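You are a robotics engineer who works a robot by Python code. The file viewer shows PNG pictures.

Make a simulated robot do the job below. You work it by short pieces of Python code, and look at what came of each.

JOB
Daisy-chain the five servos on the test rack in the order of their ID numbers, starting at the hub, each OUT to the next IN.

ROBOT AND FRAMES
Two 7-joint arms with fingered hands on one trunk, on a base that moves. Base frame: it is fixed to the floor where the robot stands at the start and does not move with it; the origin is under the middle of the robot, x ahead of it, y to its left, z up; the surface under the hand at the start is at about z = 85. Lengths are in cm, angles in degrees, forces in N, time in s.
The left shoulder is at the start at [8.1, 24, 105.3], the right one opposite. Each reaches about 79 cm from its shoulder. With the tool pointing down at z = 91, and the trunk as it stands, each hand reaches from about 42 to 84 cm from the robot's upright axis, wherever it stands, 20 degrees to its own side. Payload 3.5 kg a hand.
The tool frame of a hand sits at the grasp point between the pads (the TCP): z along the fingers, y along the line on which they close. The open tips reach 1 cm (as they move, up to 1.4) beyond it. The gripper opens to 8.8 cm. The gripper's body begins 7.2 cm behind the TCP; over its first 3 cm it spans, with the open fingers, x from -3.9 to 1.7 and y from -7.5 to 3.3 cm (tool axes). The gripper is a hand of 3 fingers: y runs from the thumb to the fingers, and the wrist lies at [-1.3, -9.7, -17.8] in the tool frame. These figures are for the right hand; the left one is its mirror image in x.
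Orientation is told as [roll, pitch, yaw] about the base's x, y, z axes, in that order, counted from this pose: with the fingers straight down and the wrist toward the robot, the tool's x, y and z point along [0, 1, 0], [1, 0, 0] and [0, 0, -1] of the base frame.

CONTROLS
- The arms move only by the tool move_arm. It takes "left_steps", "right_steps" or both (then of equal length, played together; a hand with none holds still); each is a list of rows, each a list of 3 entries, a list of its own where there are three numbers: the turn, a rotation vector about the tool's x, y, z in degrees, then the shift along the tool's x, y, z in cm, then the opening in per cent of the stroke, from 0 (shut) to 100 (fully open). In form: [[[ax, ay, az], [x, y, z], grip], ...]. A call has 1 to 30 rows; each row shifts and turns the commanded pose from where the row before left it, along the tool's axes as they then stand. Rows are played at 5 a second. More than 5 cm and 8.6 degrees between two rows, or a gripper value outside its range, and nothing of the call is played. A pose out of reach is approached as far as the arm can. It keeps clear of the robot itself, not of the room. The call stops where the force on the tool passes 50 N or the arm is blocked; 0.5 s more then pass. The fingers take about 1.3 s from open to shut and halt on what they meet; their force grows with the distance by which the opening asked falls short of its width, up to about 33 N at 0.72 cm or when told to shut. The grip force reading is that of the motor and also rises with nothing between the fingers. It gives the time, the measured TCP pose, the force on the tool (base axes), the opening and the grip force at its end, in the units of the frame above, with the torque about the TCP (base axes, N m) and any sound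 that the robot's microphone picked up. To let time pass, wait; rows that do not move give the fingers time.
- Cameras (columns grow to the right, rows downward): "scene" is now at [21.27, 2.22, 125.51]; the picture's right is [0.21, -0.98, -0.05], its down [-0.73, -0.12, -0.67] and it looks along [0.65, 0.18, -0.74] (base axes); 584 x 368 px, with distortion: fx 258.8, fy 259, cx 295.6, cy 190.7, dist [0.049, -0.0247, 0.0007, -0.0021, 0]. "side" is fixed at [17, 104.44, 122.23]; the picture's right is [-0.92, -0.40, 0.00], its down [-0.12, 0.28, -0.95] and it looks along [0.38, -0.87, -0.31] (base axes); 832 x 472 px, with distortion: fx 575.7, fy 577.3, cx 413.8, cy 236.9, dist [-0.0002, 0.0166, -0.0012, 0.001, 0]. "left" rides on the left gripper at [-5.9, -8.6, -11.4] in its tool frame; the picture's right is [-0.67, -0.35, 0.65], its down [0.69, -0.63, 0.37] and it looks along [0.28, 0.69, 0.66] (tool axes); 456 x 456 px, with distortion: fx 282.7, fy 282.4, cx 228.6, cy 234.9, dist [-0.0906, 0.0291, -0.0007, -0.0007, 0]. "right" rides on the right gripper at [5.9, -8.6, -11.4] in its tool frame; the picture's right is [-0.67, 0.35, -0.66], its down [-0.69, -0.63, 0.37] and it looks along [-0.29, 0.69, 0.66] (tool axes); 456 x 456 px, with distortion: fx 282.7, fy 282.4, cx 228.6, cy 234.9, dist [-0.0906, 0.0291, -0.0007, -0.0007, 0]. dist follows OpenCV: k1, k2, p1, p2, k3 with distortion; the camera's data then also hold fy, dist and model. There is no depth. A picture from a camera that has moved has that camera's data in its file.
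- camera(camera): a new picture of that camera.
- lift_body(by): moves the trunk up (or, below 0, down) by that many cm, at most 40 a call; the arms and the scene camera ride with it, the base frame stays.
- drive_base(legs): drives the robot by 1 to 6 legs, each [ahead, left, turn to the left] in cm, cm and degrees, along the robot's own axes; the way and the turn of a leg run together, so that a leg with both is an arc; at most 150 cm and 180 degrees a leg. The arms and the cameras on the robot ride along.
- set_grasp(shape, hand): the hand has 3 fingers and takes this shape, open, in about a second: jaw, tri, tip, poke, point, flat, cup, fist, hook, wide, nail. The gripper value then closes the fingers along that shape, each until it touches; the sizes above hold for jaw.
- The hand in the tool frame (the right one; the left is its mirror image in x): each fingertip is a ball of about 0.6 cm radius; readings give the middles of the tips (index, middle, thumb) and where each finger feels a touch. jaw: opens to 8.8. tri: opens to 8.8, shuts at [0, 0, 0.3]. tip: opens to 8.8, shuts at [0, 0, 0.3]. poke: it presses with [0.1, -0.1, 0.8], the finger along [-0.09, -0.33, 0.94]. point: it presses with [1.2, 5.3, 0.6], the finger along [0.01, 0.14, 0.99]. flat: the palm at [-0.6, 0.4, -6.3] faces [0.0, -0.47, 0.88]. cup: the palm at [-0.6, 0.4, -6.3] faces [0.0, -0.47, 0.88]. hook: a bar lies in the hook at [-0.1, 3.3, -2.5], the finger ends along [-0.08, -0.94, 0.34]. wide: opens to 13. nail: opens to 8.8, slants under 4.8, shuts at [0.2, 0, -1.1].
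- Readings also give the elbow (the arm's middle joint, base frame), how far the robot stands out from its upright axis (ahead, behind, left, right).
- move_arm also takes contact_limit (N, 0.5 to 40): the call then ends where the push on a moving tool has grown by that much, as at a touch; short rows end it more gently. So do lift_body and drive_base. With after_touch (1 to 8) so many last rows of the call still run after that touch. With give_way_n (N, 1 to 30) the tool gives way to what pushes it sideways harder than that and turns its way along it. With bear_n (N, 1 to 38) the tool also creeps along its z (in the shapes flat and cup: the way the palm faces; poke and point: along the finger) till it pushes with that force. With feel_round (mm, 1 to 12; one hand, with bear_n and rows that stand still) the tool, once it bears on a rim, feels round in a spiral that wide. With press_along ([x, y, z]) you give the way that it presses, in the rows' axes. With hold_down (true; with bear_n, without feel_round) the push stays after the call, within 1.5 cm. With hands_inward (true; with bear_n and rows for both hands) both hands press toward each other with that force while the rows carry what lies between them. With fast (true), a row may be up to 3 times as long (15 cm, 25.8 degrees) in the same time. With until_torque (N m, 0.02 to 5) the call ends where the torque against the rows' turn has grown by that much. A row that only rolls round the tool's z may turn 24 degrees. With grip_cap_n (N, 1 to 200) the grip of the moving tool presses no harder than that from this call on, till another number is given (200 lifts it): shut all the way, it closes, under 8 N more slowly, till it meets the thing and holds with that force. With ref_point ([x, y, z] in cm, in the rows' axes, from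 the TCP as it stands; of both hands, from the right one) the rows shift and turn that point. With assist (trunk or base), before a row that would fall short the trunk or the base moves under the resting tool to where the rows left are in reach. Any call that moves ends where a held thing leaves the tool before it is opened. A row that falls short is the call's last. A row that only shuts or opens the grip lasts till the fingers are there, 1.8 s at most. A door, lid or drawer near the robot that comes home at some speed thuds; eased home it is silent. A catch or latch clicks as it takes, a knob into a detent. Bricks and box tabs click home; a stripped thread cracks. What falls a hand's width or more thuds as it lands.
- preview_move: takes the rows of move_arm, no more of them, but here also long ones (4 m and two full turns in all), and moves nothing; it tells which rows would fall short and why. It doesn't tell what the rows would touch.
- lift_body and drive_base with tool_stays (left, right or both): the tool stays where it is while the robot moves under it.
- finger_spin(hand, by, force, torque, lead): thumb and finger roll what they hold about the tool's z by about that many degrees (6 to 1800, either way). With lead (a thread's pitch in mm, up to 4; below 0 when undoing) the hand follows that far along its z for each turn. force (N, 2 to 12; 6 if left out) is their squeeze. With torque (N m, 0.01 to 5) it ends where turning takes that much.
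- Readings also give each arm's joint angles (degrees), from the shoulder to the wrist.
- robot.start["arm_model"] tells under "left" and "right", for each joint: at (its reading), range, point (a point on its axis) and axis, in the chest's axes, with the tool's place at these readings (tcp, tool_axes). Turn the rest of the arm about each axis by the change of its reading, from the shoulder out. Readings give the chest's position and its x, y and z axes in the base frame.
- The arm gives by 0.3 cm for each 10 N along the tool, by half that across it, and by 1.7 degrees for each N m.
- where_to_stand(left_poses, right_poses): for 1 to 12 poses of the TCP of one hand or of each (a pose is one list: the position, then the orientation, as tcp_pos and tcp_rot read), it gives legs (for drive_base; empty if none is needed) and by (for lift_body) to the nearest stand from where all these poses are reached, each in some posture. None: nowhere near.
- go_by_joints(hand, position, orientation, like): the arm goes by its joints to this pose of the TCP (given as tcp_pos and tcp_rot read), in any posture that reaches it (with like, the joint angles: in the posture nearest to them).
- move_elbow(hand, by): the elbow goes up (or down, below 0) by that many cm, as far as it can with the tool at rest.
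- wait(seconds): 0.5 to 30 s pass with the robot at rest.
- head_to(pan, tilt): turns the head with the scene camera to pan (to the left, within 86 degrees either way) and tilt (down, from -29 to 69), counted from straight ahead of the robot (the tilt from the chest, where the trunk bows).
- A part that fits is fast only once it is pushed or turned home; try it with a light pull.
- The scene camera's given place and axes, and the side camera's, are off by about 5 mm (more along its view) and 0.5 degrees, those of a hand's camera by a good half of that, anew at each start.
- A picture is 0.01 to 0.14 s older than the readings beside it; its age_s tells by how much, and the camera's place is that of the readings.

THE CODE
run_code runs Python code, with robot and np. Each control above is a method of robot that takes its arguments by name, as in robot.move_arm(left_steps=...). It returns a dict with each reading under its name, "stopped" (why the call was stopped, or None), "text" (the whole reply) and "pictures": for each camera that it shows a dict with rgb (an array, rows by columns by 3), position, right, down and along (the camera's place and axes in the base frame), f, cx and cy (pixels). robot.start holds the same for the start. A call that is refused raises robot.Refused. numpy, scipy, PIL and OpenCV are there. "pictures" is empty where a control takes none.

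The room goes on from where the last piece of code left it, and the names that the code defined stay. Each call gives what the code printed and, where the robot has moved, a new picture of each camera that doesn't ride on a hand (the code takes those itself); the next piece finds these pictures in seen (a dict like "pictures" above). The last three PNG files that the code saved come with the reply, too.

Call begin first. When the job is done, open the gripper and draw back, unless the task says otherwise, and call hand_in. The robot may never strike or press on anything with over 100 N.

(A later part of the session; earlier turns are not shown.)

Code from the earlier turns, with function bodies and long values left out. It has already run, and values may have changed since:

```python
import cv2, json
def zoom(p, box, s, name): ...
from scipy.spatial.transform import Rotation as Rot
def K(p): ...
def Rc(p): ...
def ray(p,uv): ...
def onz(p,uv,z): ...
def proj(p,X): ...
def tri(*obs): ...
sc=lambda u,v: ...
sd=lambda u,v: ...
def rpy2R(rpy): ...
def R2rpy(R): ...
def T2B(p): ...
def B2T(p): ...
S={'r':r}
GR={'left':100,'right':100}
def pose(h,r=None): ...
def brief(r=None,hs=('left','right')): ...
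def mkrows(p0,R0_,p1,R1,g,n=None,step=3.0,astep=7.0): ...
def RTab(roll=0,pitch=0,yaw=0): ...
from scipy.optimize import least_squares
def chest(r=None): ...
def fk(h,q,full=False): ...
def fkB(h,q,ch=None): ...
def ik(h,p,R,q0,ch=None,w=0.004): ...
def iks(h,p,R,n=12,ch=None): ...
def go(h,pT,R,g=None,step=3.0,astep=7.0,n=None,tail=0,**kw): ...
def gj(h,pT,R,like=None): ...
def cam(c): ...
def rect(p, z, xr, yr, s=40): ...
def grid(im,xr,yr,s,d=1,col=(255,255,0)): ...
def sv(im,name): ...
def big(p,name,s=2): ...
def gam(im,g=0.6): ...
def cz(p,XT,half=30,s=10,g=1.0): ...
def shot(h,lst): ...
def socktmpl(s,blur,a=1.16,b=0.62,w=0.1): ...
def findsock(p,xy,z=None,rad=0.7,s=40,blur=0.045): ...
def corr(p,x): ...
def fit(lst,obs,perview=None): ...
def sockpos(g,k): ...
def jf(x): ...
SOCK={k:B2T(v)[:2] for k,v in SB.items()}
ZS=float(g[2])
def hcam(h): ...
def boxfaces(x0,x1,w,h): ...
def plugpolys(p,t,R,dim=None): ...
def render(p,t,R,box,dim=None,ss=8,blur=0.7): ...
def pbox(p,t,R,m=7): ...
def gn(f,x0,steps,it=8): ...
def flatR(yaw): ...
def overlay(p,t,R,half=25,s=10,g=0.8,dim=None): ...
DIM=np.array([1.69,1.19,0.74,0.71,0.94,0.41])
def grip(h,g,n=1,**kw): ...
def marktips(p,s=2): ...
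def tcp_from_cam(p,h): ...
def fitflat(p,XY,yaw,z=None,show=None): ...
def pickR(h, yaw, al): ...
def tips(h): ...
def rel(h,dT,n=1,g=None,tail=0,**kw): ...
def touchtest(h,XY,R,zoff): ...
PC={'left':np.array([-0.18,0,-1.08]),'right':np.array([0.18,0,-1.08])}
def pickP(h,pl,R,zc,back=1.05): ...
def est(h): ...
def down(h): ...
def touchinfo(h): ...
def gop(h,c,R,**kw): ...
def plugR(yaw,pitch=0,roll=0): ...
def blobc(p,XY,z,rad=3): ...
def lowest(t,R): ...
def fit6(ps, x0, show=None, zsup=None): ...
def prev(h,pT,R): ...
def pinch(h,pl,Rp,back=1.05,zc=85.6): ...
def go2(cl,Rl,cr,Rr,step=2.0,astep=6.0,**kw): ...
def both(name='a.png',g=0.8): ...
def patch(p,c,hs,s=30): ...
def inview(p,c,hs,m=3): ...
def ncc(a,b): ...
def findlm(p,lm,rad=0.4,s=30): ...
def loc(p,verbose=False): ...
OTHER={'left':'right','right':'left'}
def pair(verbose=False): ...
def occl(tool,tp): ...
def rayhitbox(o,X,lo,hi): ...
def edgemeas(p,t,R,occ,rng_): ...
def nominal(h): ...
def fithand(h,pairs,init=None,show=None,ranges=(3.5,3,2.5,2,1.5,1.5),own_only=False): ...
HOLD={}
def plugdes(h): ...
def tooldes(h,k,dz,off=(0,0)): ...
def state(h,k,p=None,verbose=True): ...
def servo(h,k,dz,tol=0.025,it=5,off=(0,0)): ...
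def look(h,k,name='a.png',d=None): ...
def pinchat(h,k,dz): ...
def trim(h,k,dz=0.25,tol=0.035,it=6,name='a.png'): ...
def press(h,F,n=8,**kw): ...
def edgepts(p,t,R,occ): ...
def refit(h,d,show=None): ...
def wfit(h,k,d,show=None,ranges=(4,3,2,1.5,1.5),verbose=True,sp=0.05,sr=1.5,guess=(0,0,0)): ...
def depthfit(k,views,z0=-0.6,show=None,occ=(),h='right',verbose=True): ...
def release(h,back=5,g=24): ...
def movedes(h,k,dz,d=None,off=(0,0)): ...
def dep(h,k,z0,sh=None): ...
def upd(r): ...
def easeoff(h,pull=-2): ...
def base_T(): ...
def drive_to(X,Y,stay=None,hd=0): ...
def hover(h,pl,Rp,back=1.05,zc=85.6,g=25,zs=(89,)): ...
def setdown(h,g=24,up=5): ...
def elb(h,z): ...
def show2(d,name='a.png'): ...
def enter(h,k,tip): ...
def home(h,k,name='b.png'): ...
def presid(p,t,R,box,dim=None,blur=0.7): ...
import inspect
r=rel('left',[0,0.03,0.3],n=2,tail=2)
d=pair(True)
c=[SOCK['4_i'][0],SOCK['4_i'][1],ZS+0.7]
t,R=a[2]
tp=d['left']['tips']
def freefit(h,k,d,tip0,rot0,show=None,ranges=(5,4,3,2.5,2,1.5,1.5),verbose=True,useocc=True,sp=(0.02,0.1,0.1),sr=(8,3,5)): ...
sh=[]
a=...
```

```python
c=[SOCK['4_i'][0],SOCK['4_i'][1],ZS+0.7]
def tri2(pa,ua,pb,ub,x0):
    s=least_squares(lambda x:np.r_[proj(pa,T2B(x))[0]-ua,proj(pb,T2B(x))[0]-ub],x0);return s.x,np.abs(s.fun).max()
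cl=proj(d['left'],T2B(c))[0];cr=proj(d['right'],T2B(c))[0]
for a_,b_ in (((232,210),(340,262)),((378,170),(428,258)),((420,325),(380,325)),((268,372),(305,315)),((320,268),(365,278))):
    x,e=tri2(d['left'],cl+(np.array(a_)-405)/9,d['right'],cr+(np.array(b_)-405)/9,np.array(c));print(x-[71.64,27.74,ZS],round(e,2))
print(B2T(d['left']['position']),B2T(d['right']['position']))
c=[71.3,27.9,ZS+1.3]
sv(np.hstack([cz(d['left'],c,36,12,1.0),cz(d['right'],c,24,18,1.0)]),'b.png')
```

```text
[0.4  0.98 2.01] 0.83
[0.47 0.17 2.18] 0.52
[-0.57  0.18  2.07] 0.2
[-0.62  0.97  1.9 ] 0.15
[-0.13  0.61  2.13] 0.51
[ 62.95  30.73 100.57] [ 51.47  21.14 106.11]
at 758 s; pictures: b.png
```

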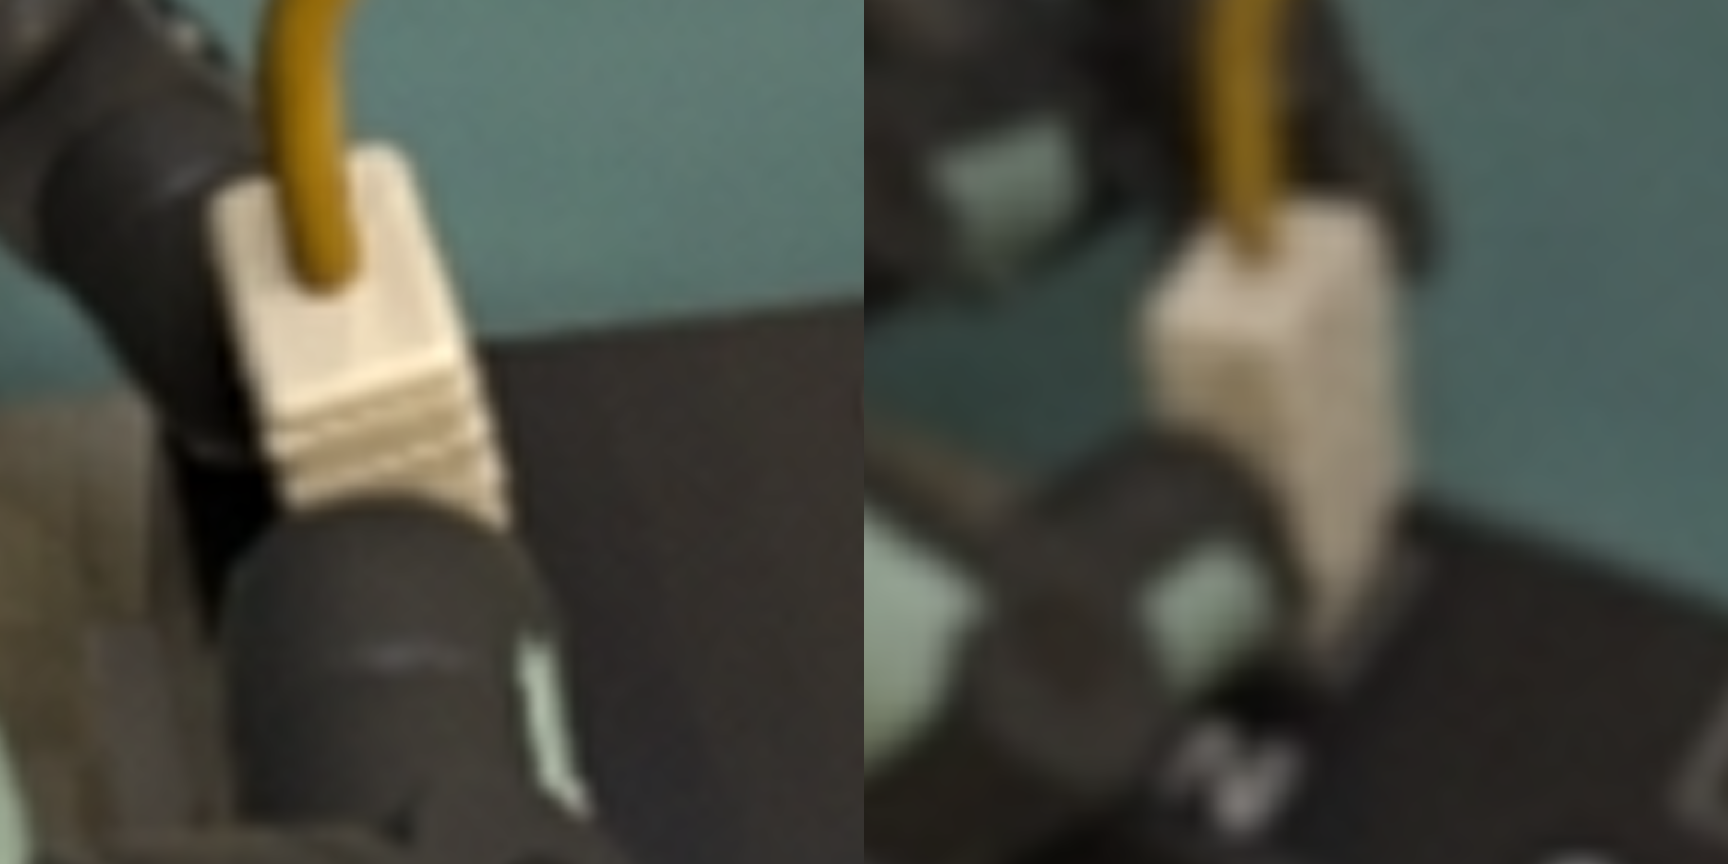

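```python
def pivot(h,cT,rvT,n=5,dT=(0,0,0),tail=2,**kw):
    t,R=pose(h);Q=Rot.from_rotvec(np.radians(T2B(rvT))).as_matrix();c=T2B(cT)
    t1=c+Q@(t-c)+T2B(dT);rows=mkrows(t,R,t1,Q@R,GR[h],n=n)+[[[0,0,0],[0,0,0],float(GR[h])]]*tail
    r=upd(robot.move_arm(**{h+'_steps':rows},**kw));print('pivot F',B2T(r.get(h+'_mean force',r[h+'_force'])),r['stopped']);return r
M=[71.64,27.74,ZS-0.15]
pivot('left',M,[7.5,0,0]);touchinfo('left')
d=pair(True);sh=[];a=freefit('left','4_i',d,[0,0,-.25],[-9,0,0],sh,ranges=(3,2.5,2,1.5,1.5))
c=[71.5,27.8,ZS+1.0]
sv(np.hstack(sh),'a.png');sv(np.hstack([cz(d['left'],c,36,12,0.8),cz(d['right'],c,24,18,0.8)]),'b.png')
```

```text
pivot F [-0.54  3.28  6.14] None
['left_touch: [[-0.3, 0.51, -0.8], -, [-0.54, -0.8, -0.84]]'] [[-0.26, 0.86, -1.03], [0.7, -0.26, -4.91], [-0.26, -1.23, -1.23]] 0.65 20.1 [-0.41  3.08  5.4 ]
loc 5 [-0.09  0.13 -0.02 -0.03 -0.05 -0.03] rms px 0.07
loc 12 [ 0.06  0.04  0.06  0.01 -0.01  0.03] rms px 0.07
  freefit tip [-0.002, -0.017, -0.33] rot [-7.65 -2.35 -0.13] res 0.21 n [35, 95] sh [0.02 0.03 0.01] pinch in plug [-0.56  0.24  0.21]
at 760 s; pictures: scene, side, a.png, b.png
```

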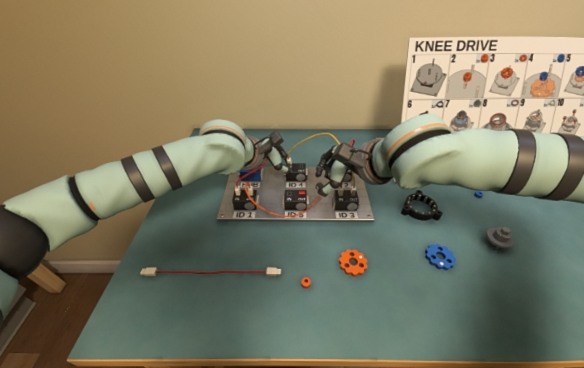

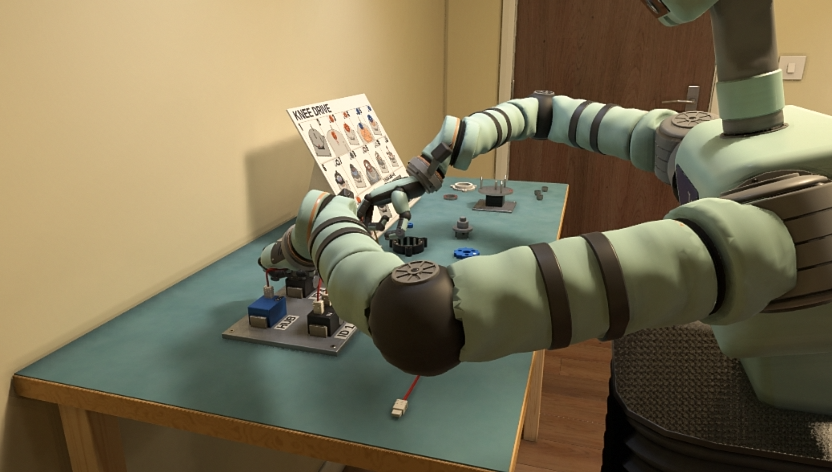

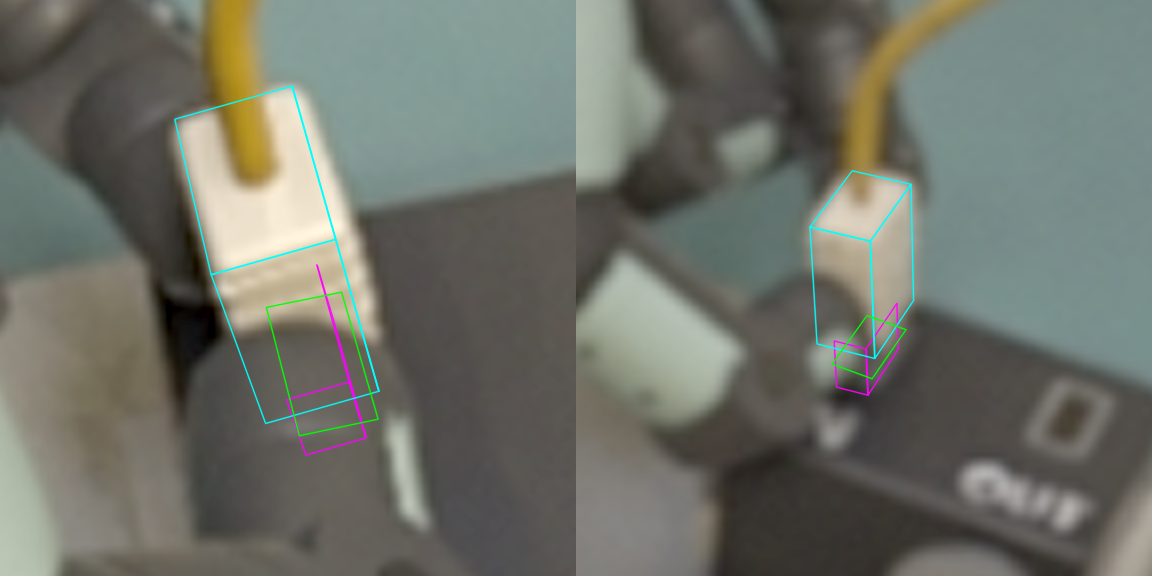

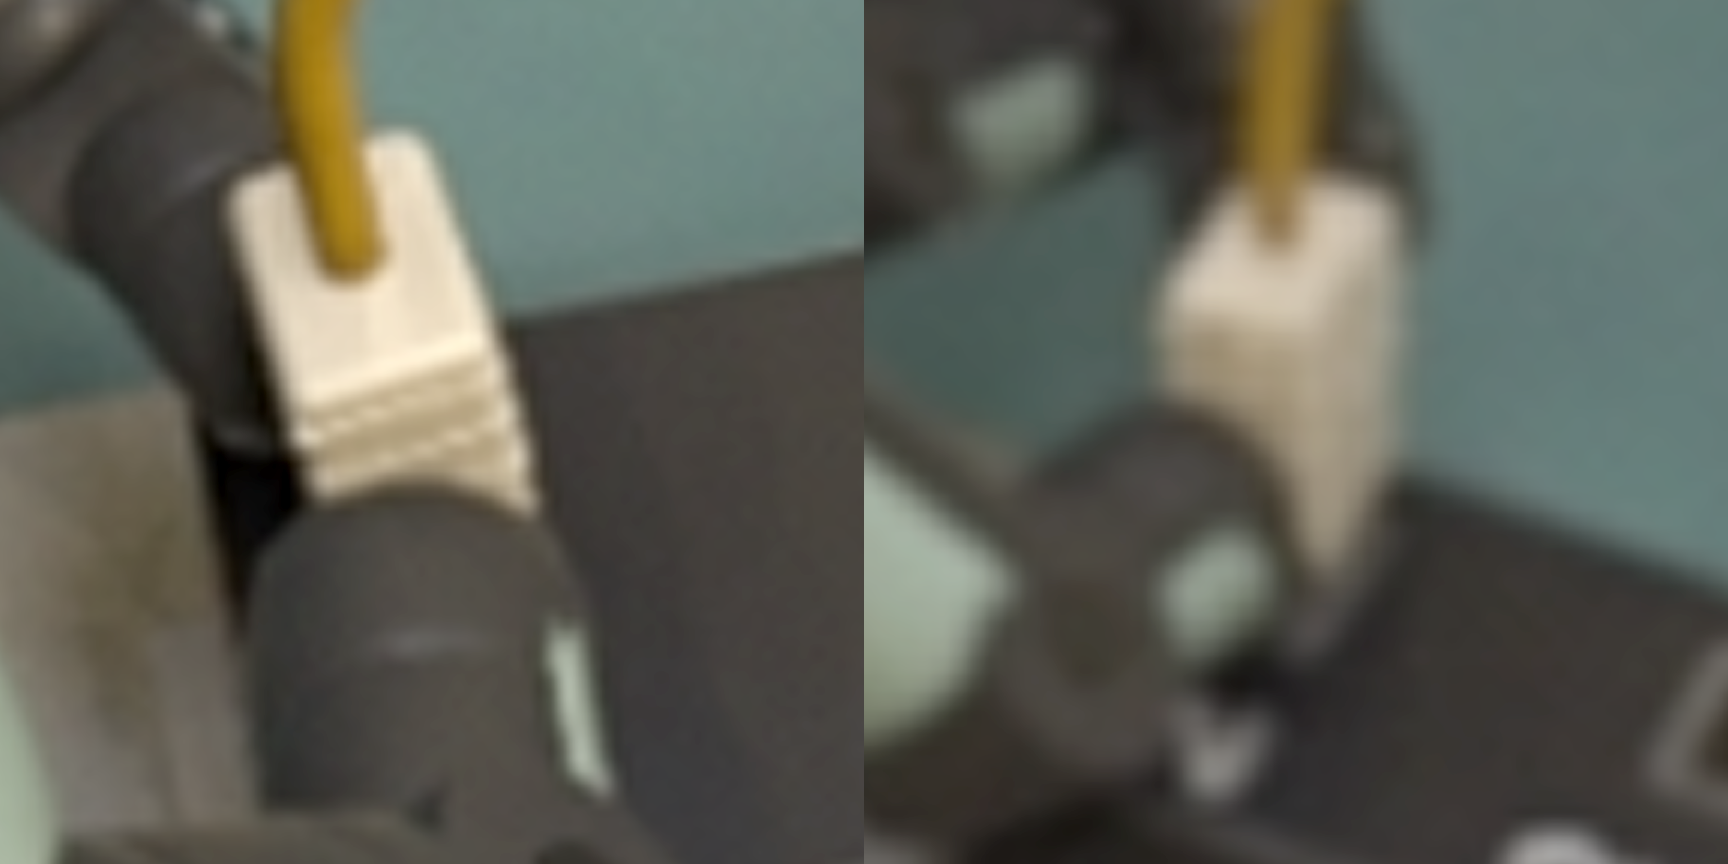

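```python
pivot('left',M,[7.5,0,0],dT=[0,0.04,0.0]);touchinfo('left')
d=pair(True);sh=[];a=freefit('left','4_i',d,[0,0,-.33],[-1,0,0],sh,ranges=(3,2.5,2,1.5,1.5))
sv(np.hstack(sh),'a.png');sv(np.hstack([cz(d['left'],c,36,12,0.8),cz(d['right'],c,24,18,0.8)]),'b.png');print(tips('left'))
```

```text
pivot F [0.1  2.15 6.61] None
['left_touch: [[-0.28, 0.48, -0.74], -, [-0.38, -0.83, -0.83]]'] [[-0.26, 0.86, -1.03], [0.7, -0.26, -4.91], [-0.26, -1.23, -1.23]] 0.62 19.5 [-0.01  1.51  6.4 ]
loc 6 [-0.05  0.1   0.02 -0.03 -0.02 -0.03] rms px 0.06
loc 12 [ 0.06  0.04  0.06  0.01 -0.01  0.03] rms px 0.07
  freefit tip [-0.002, -0.099, -0.347] rot [-4.55 -2.7  -1.43] res 0.24 n [66, 92] sh [ 0.01 -0.01  0.02] pinch in plug [-0.56  0.22  0.27]
[[72.36 28.15 89.41]
 [70.81 30.88 92.13]
 [70.28 27.94 89.58]]
at 762 s; pictures: scene, side, a.png, b.png
```

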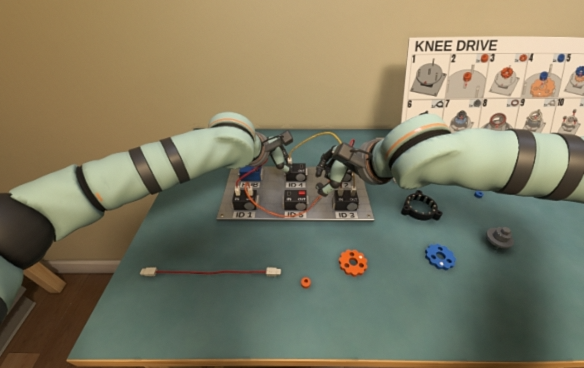

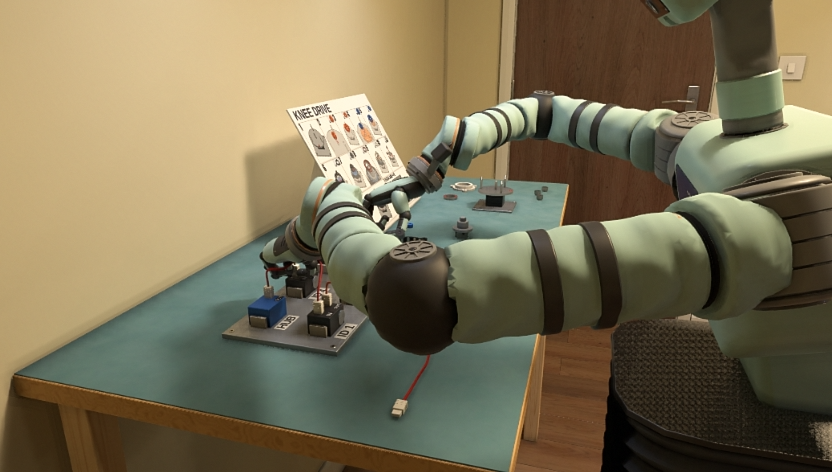

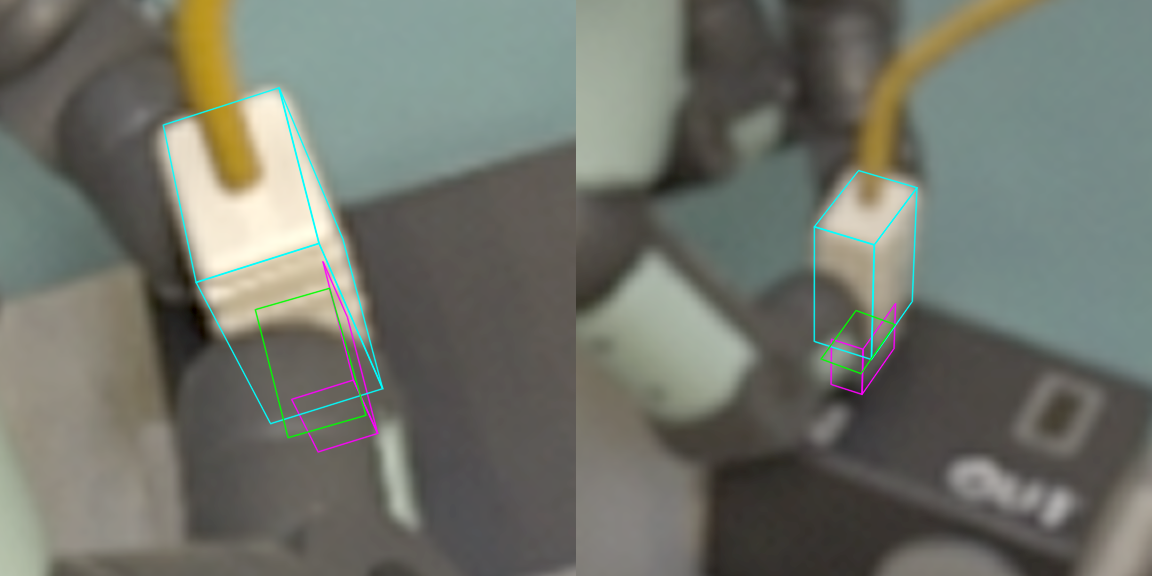

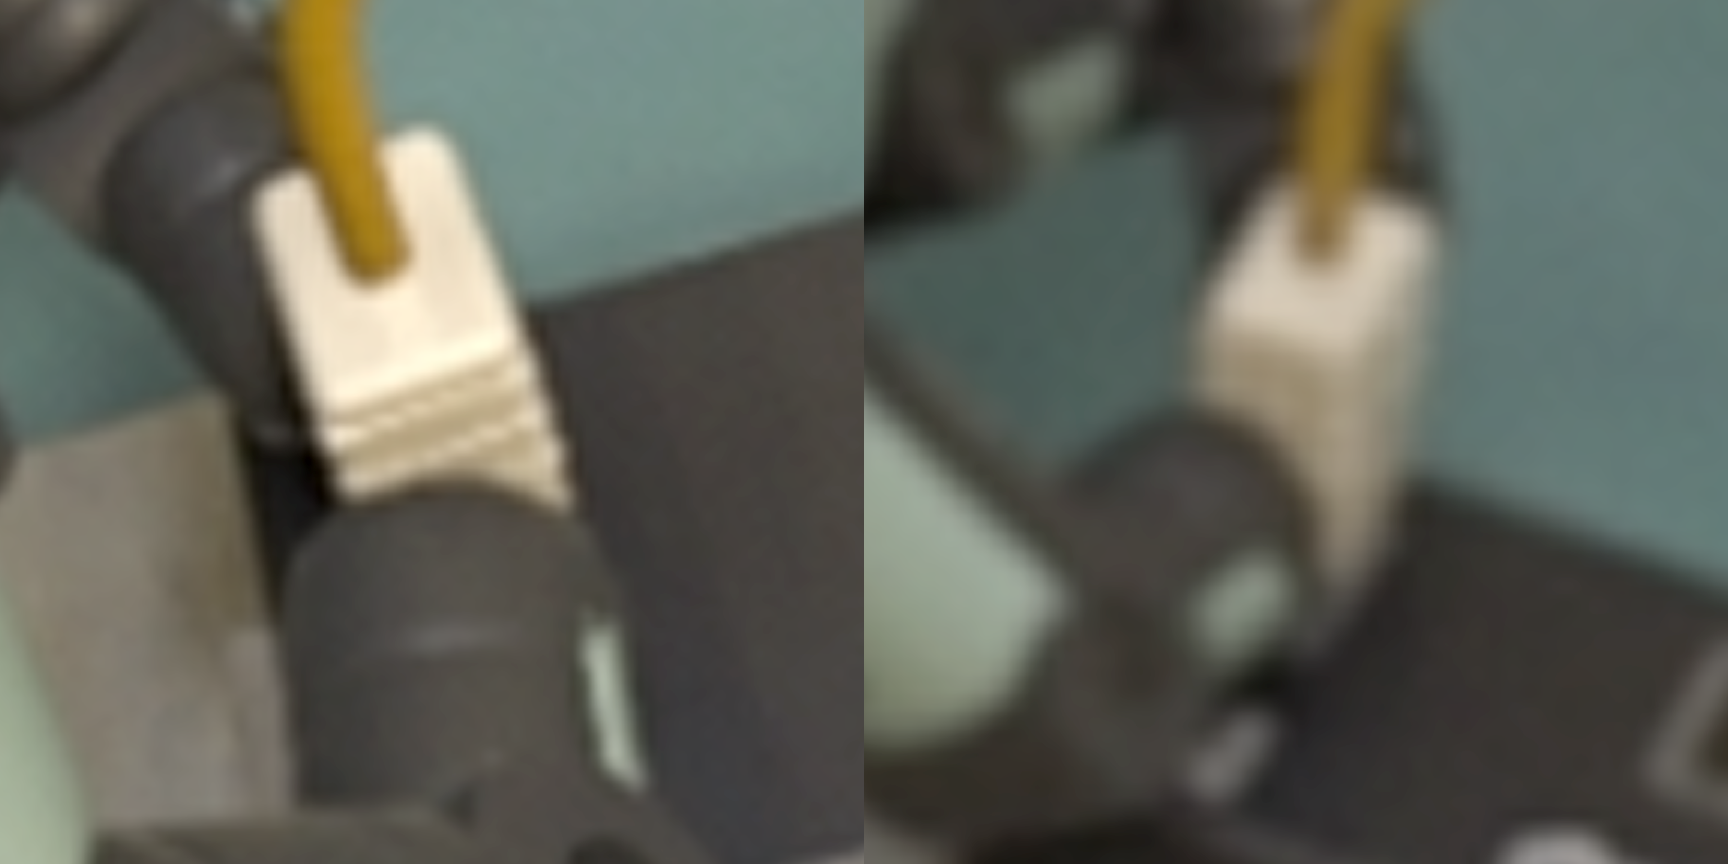

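```python
def look(h,k,z0,r0=(0,0,0),name='a.png'):
    d=pair();sh=[];a=freefit(h,k,d,[0,0,z0],r0,sh,ranges=(3,2.5,2,1.5,1.5),sp=(0.02,0.02,0.1));sv(np.hstack(sh),name);return a,d
pivot('left',M,[2,1.5,0],dT=[0,0.0,0.0],n=3)
press('left',10,n=6);a,d=look('left','4_i',-0.42);touchinfo('left');print(tips('left'))
```

```text
pivot F [-1.59  3.84  5.64] None
press 10 F [-0.23  1.34  9.7 ] gf 19.9 None []
  freefit tip [0.003, -0.035, -0.457] rot [-1.24 -0.87 -2.17] res 0.27 n [66, 81] sh [-0.   -0.04  0.05] pinch in plug [-0.53  0.23  0.21]
['left_touch: [[-0.4, 0.35, -0.81], -, [-0.41, -0.74, -0.8]]'] [[-0.26, 0.86, -1.03], [0.7, -0.26, -4.91], [-0.26, -1.23, -1.23]] 0.65 20.2 [-0.28  1.75  9.4 ]
[[72.51 27.96 89.42]
 [71.03 30.58 92.28]
 [70.43 27.75 89.63]]
at 765 s; pictures: scene, side, a.png
```

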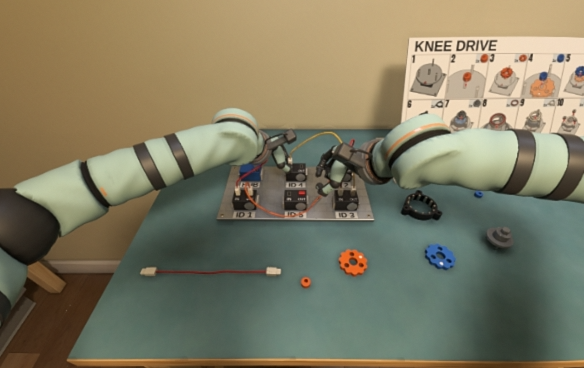

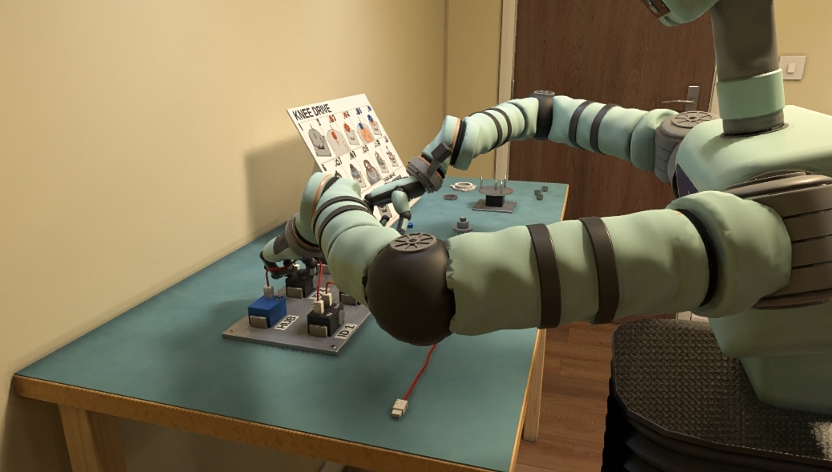

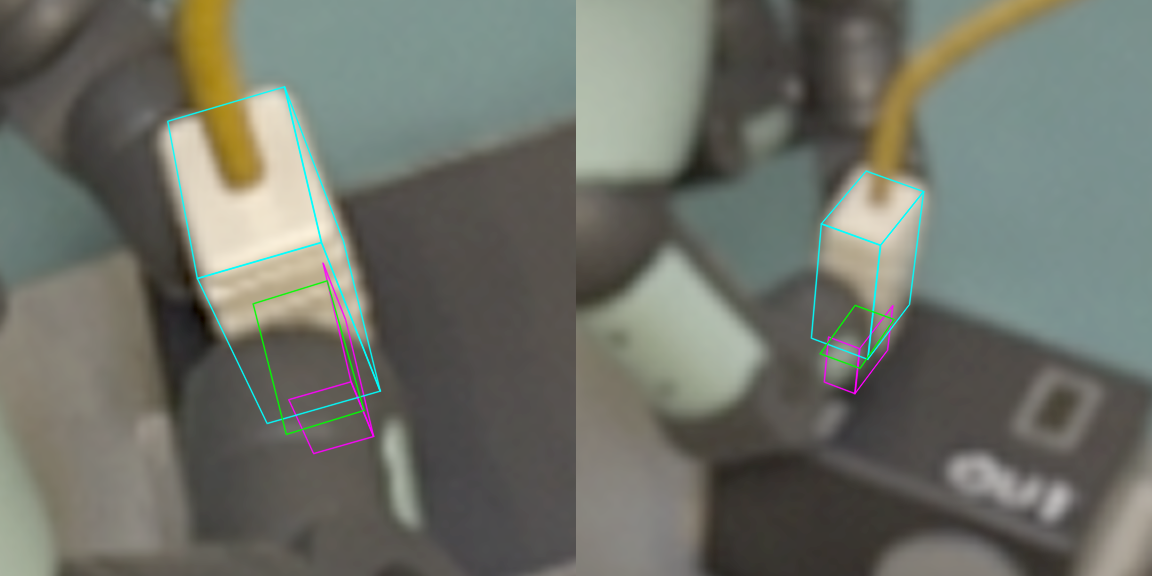

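```python
press('left',16,n=8);a,d=look('left','4_i',-0.65);touchinfo('left');print(tips('left'))
```

```text
press 16 F [ 1.11  2.38 15.4 ] gf 19.3 None []
  freefit tip [0.006, -0.032, -0.543] rot [-2.15 -1.06 -1.91] res 0.29 n [67, 89] sh [ 0.01 -0.03  0.02] pinch in plug [-0.58  0.34  0.19]
['left_touch: [[-0.16, 0.44, -0.73], -, [-0.47, -0.74, -0.93]]'] [[-0.34, 0.68, -1.11], [0.7, -0.26, -4.91], [-0.26, -1.23, -1.23]] 0.73 19.7 [ 0.12  2.51 15.  ]
[[72.35 27.98 89.38]
 [71.04 30.65 92.12]
 [70.45 27.82 89.47]]
at 767 s; pictures: scene, side, a.png
```

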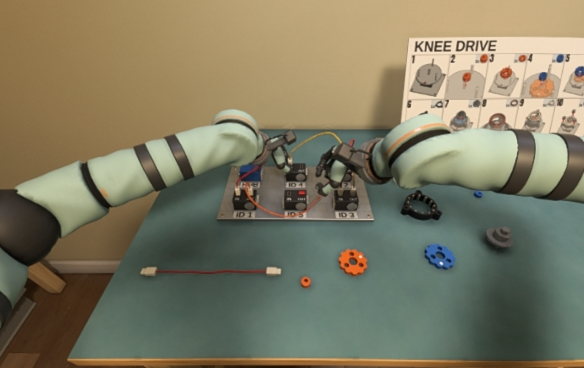

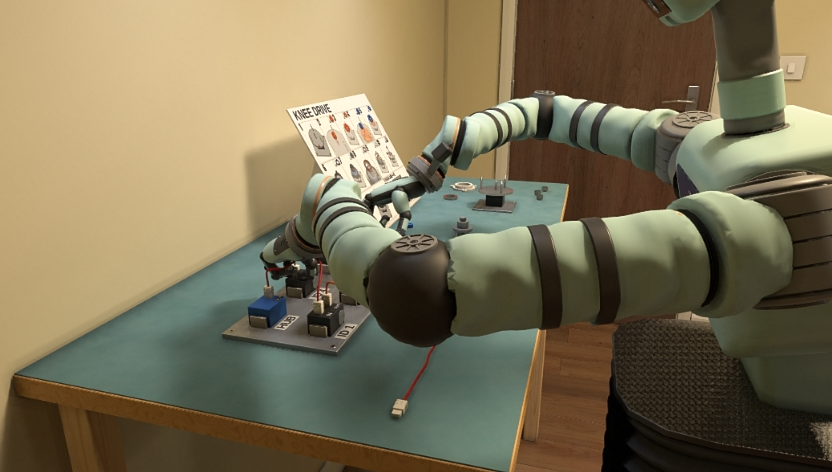

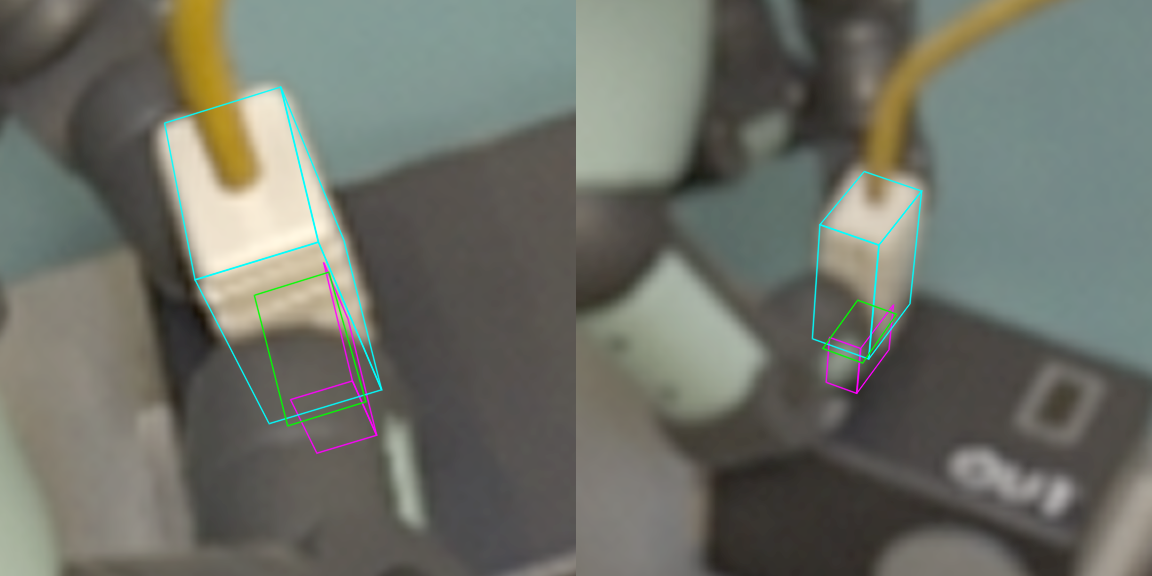

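```python
for i in range(4):
    F=B2T(S['r'].get('left_mean force',S['r']['left_force']))
    if F[2]<3: break
    r=rel('left',[np.clip(F[0]*.015,-.05,.05),np.clip(F[1]*.015,-.05,.05),min(0.3,(F[2]-1.5)*0.03)],tail=2);print(B2T(r['left_mean force']))
grip('left',22,3);touchinfo('left')
rel('left',[0,0,0.6],n=2,tail=1)
d=pair(True);sh=[];z=depthfit('4_i',[d['left'],d['right']],-0.54,sh,occl(d['left']['tool'],d['left']['tips']),h='left');sv(np.hstack(sh),'a.png')
tc,Rc=d['left']['tool'];print('pinch',B2T(tc+Rc@PC['left'])-[71.64,27.74,ZS]);print(tips('left'));brief(hs=('left',))
```

```text
[-0.07  1.8   9.48]
[-1.03  2.57  6.1 ]
[-1.33  2.6   3.96]
[-1.3   0.83  1.6 ]
['left_touch: [[0.17, 1.19, -0.62], -, -]'] [[-0.15, 1.42, -1.1], [0.7, -0.34, -4.15], [-0.23, -1.42, -1.19]] 1.89 0.1 [-0.19  0.12  1.6 ]
loc 6 [ 0.06  0.03  0.07 -0.    0.03  0.03] rms px 0.05
loc 12 [ 0.09  0.02 -0.08 -0.06 -0.06 -0.06] rms px 0.07
  depth 4_i -0.373 [ 0.   -0.02 -0.37  1.54  0.32 -0.57] [6, 12]
pinch [-0.04  0.21  1.24]
[[73.35 28.12 89.64]
 [70.93 30.04 91.81]
 [70.   27.68 89.78]]
left T [71.65 27.53 88.79] rpyT [-30.7   1.1   8.6] F [0.03 0.2  0.3 ] op 2.06 gf 0.1 q [ 89  42 -65  81  72 -63 102] elb [ 42.23  58.54 103.46]
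at 773 s; pictures: scene, side, a.png
```

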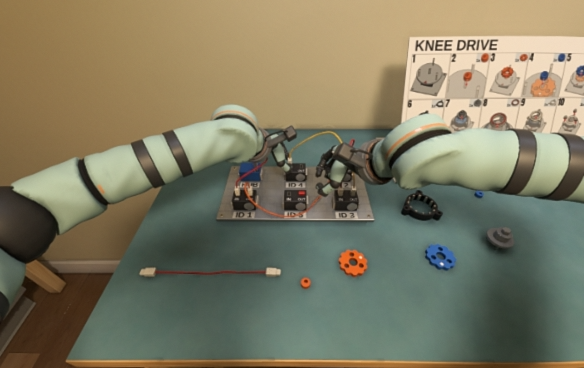

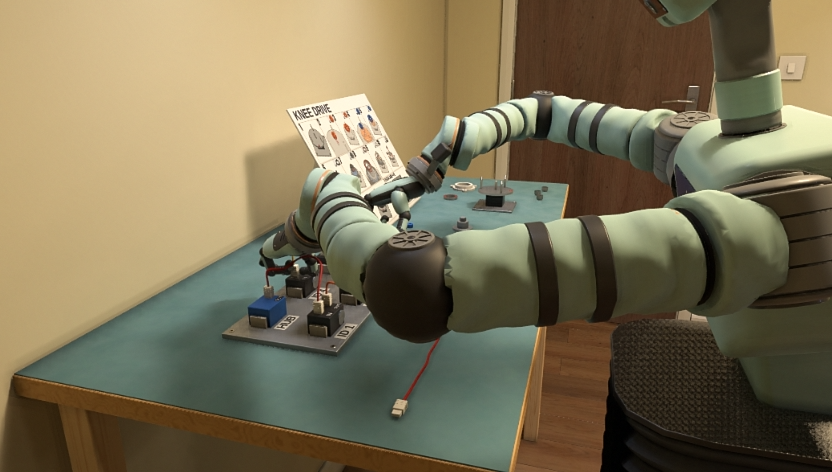

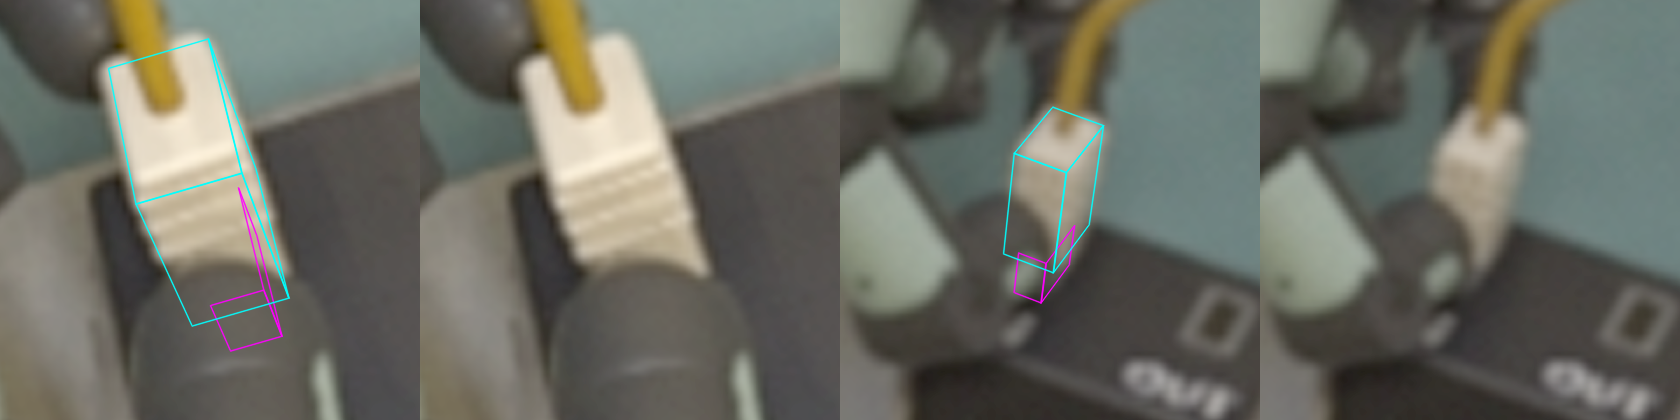

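```python
h='left';Rn_=RTab(-33,0,2)
tc,Rc=d[h]['tool'];td=T2B([71.64-0.04,27.74+0.17,ZS+1.5])-Rn_@PC[h]
r=upd(robot.move_arm(left_steps=mkrows(tc,Rc,td,Rn_,GR[h],step=0.5,astep=3)))
d=pair();tc,Rc=d[h]['tool'];e=B2T(tc+Rc@PC[h])-[71.64,27.74,ZS];print('pinch',e)
rel(h,(np.array([-0.04,0.17,1.5])-e)*0.7)
grip(h,0,6,grip_cap_n=6);touchinfo(h)
for cap in (12,20): r=grip(h,0,4,grip_cap_n=cap)
touchinfo(h);print(B2T(r['left_mean force']))
a,d=look(h,'4_i',-0.38)
```

```text
Traceback (most recent call last):
  File "code101", line 4, in <module>
    d=pair();tc,Rc=d[h]['tool'];e=B2T(tc+Rc@PC[h])-[71.64,27.74,ZS];print('pinch',e)
  File "code35", line 5, in pair
    upd(robot.wait(seconds=0.5));d={h:loc(hcam(h),verbose) for h in('left','right')}
                                          ~~~~^^^
  File "code14", line 14, in hcam
    p=corr(cam(h),XC[h]);p['tcp']=pose(h);p['hand']=h;return p
  File "code11", line 3, in corr
    q=dict(p);R=Rc(p);q['position']=np.array(p['position'])+R@x[:3];R2=R@Rot.from_rotvec(np.radians(x[3:6])).as_matrix()
                ~~^^^
TypeError: 'numpy.ndarray' object is not callable
at 774 s; pictures: scene, side
```

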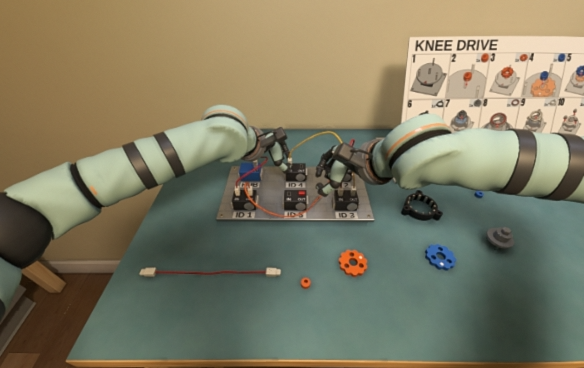

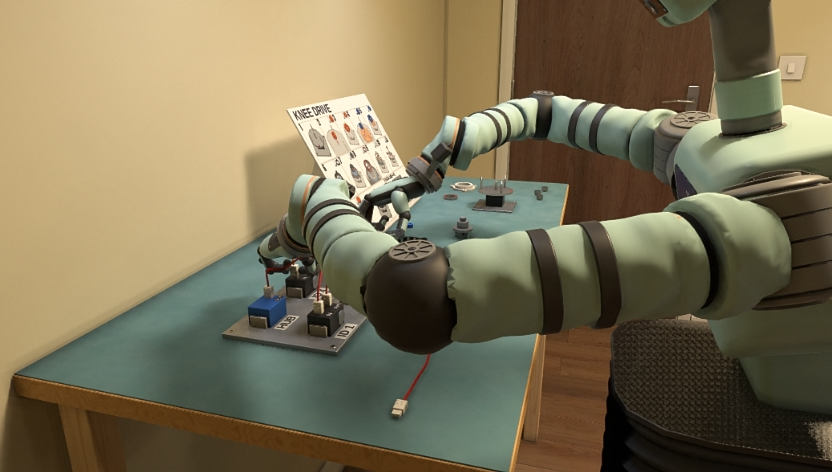

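```python
import linecache,re,types
defs={}
for i in range(0,103):
    src=''.join(linecache.getlines('code%d'%i))
    for m in re.finditer(r'^def (\w+)\(.*$',src,re.M): defs[m.group(1)]=(i,m.group(0))
    for m in re.finditer(r'^(\w+)=lambda.*$',src,re.M): defs[m.group(1)]=(i,m.group(0))
print(len(defs))
for k,v in defs.items():
    if not callable(globals().get(k)): print(k,v)
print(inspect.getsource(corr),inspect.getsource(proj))
```

```text
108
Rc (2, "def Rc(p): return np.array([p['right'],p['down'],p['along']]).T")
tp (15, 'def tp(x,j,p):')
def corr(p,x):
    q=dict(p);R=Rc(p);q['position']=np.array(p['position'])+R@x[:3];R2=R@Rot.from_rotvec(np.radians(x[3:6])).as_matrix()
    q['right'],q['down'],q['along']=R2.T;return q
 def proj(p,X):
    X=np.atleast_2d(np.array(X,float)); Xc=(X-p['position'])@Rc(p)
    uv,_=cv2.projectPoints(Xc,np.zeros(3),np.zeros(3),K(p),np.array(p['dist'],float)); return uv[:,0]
at 774 s; pictures: none, as the robot has not moved
```

```python
def Rc(p): return np.array([p['right'],p['down'],p['along']]).T
h='left'
d=pair();tc_,Rc_=d[h]['tool'];e=B2T(tc_+Rc_@PC[h])-[71.64,27.74,ZS];print('pinch',e)
rel(h,(np.array([-0.04,0.17,1.5])-e)*0.7)
grip(h,0,6,grip_cap_n=6);touchinfo(h)
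for cap in (12,20): r=grip(h,0,4,grip_cap_n=cap)
touchinfo(h);print(B2T(r['left_mean force']))
a,d=look(h,'4_i',-0.38)
```

```text
pinch [0.   0.26 1.45]
['left_touch: [[-0.12, 0.47, -0.76], -, [-0.17, -0.79, -1.19]]'] [[-0.34, 0.82, -0.99], [0.65, -0.19, -4.89], [-0.22, -1.23, -1.16]] 0.69 5.9 [ 2.07 -0.37 -0.1 ]
['left_touch: [[0.08, 0.44, -0.61], -, [0.0, -0.78, -0.76]]'] [[-0.34, 0.82, -0.99], [0.65, -0.19, -4.89], [-0.22, -1.23, -1.16]] 0.56 20.1 [2.05 0.24 1.  ]
[1.82 0.48 0.26]
  freefit tip [-0.005, 0.003, -0.405] rot [ 0.99 -1.87  2.27] res 0.32 n [41, 86] sh [0.01 0.01 0.03] pinch in plug [-1.23  0.17  0.17]
at 780 s; pictures: scene, side, a.png
```

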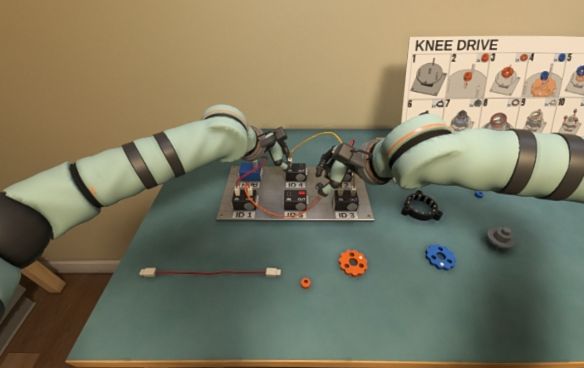

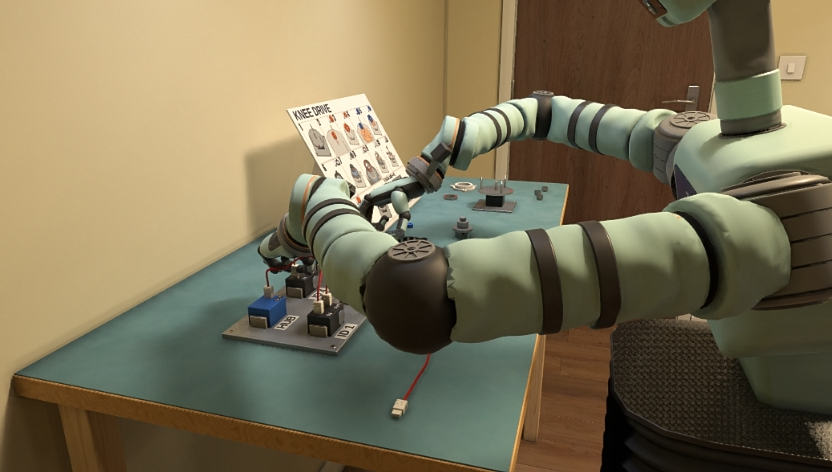

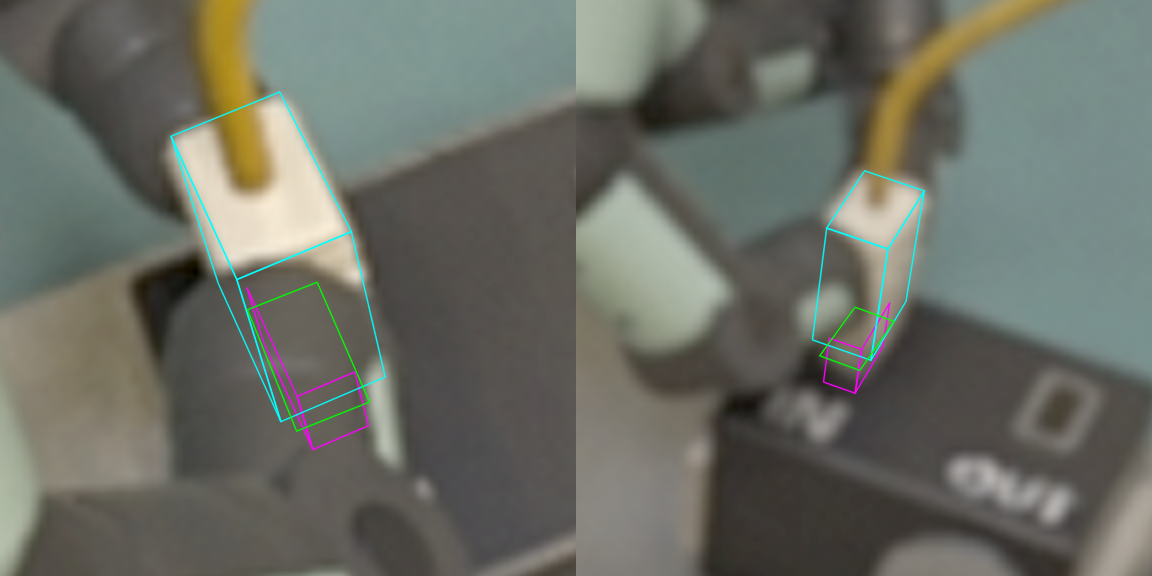

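```python
HOLD['left']=a[2]
rel(h,[0.04,-0.03,0])
press(h,10,n=5);a,d=look(h,'4_i',-0.45)
if abs(a[1][0])<4:
    rel(h,[0,-0.04,0]);press(h,16,n=10);a,d=look(h,'4_i',-0.7);touchinfo(h)
```

```text
press 10 F [3.2 0.6 8.7] gf 19.9 None []
  freefit tip [-0.003, -0.007, -0.541] rot [ 0.31 -1.78  4.64] res 0.27 n [43, 82] sh [0.02 0.03 0.03] pinch in plug [-1.05  0.13  0.13]
   [784.8 s] heard: snap
press 16 F [ 4.17  3.4  15.9 ] gf 20.1 None ['heard: snap']
  freefit tip [-0.004, 0.001, -0.736] rot [-0.18 -2.03  5.61] res 0.24 n [47, 66] sh [0.   0.01 0.02] pinch in plug [-0.96  0.17  0.14]
['left_touch: [[-0.06, 0.38, -0.76], -, [-0.12, -0.76, -0.88]]'] [[-0.29, 0.82, -1.07], [0.65, -0.19, -4.89], [-0.31, -1.24, -1.15]] 0.72 19.8 [ 5.18  1.86 15.5 ]
at 785 s; pictures: scene, side, a.png
```

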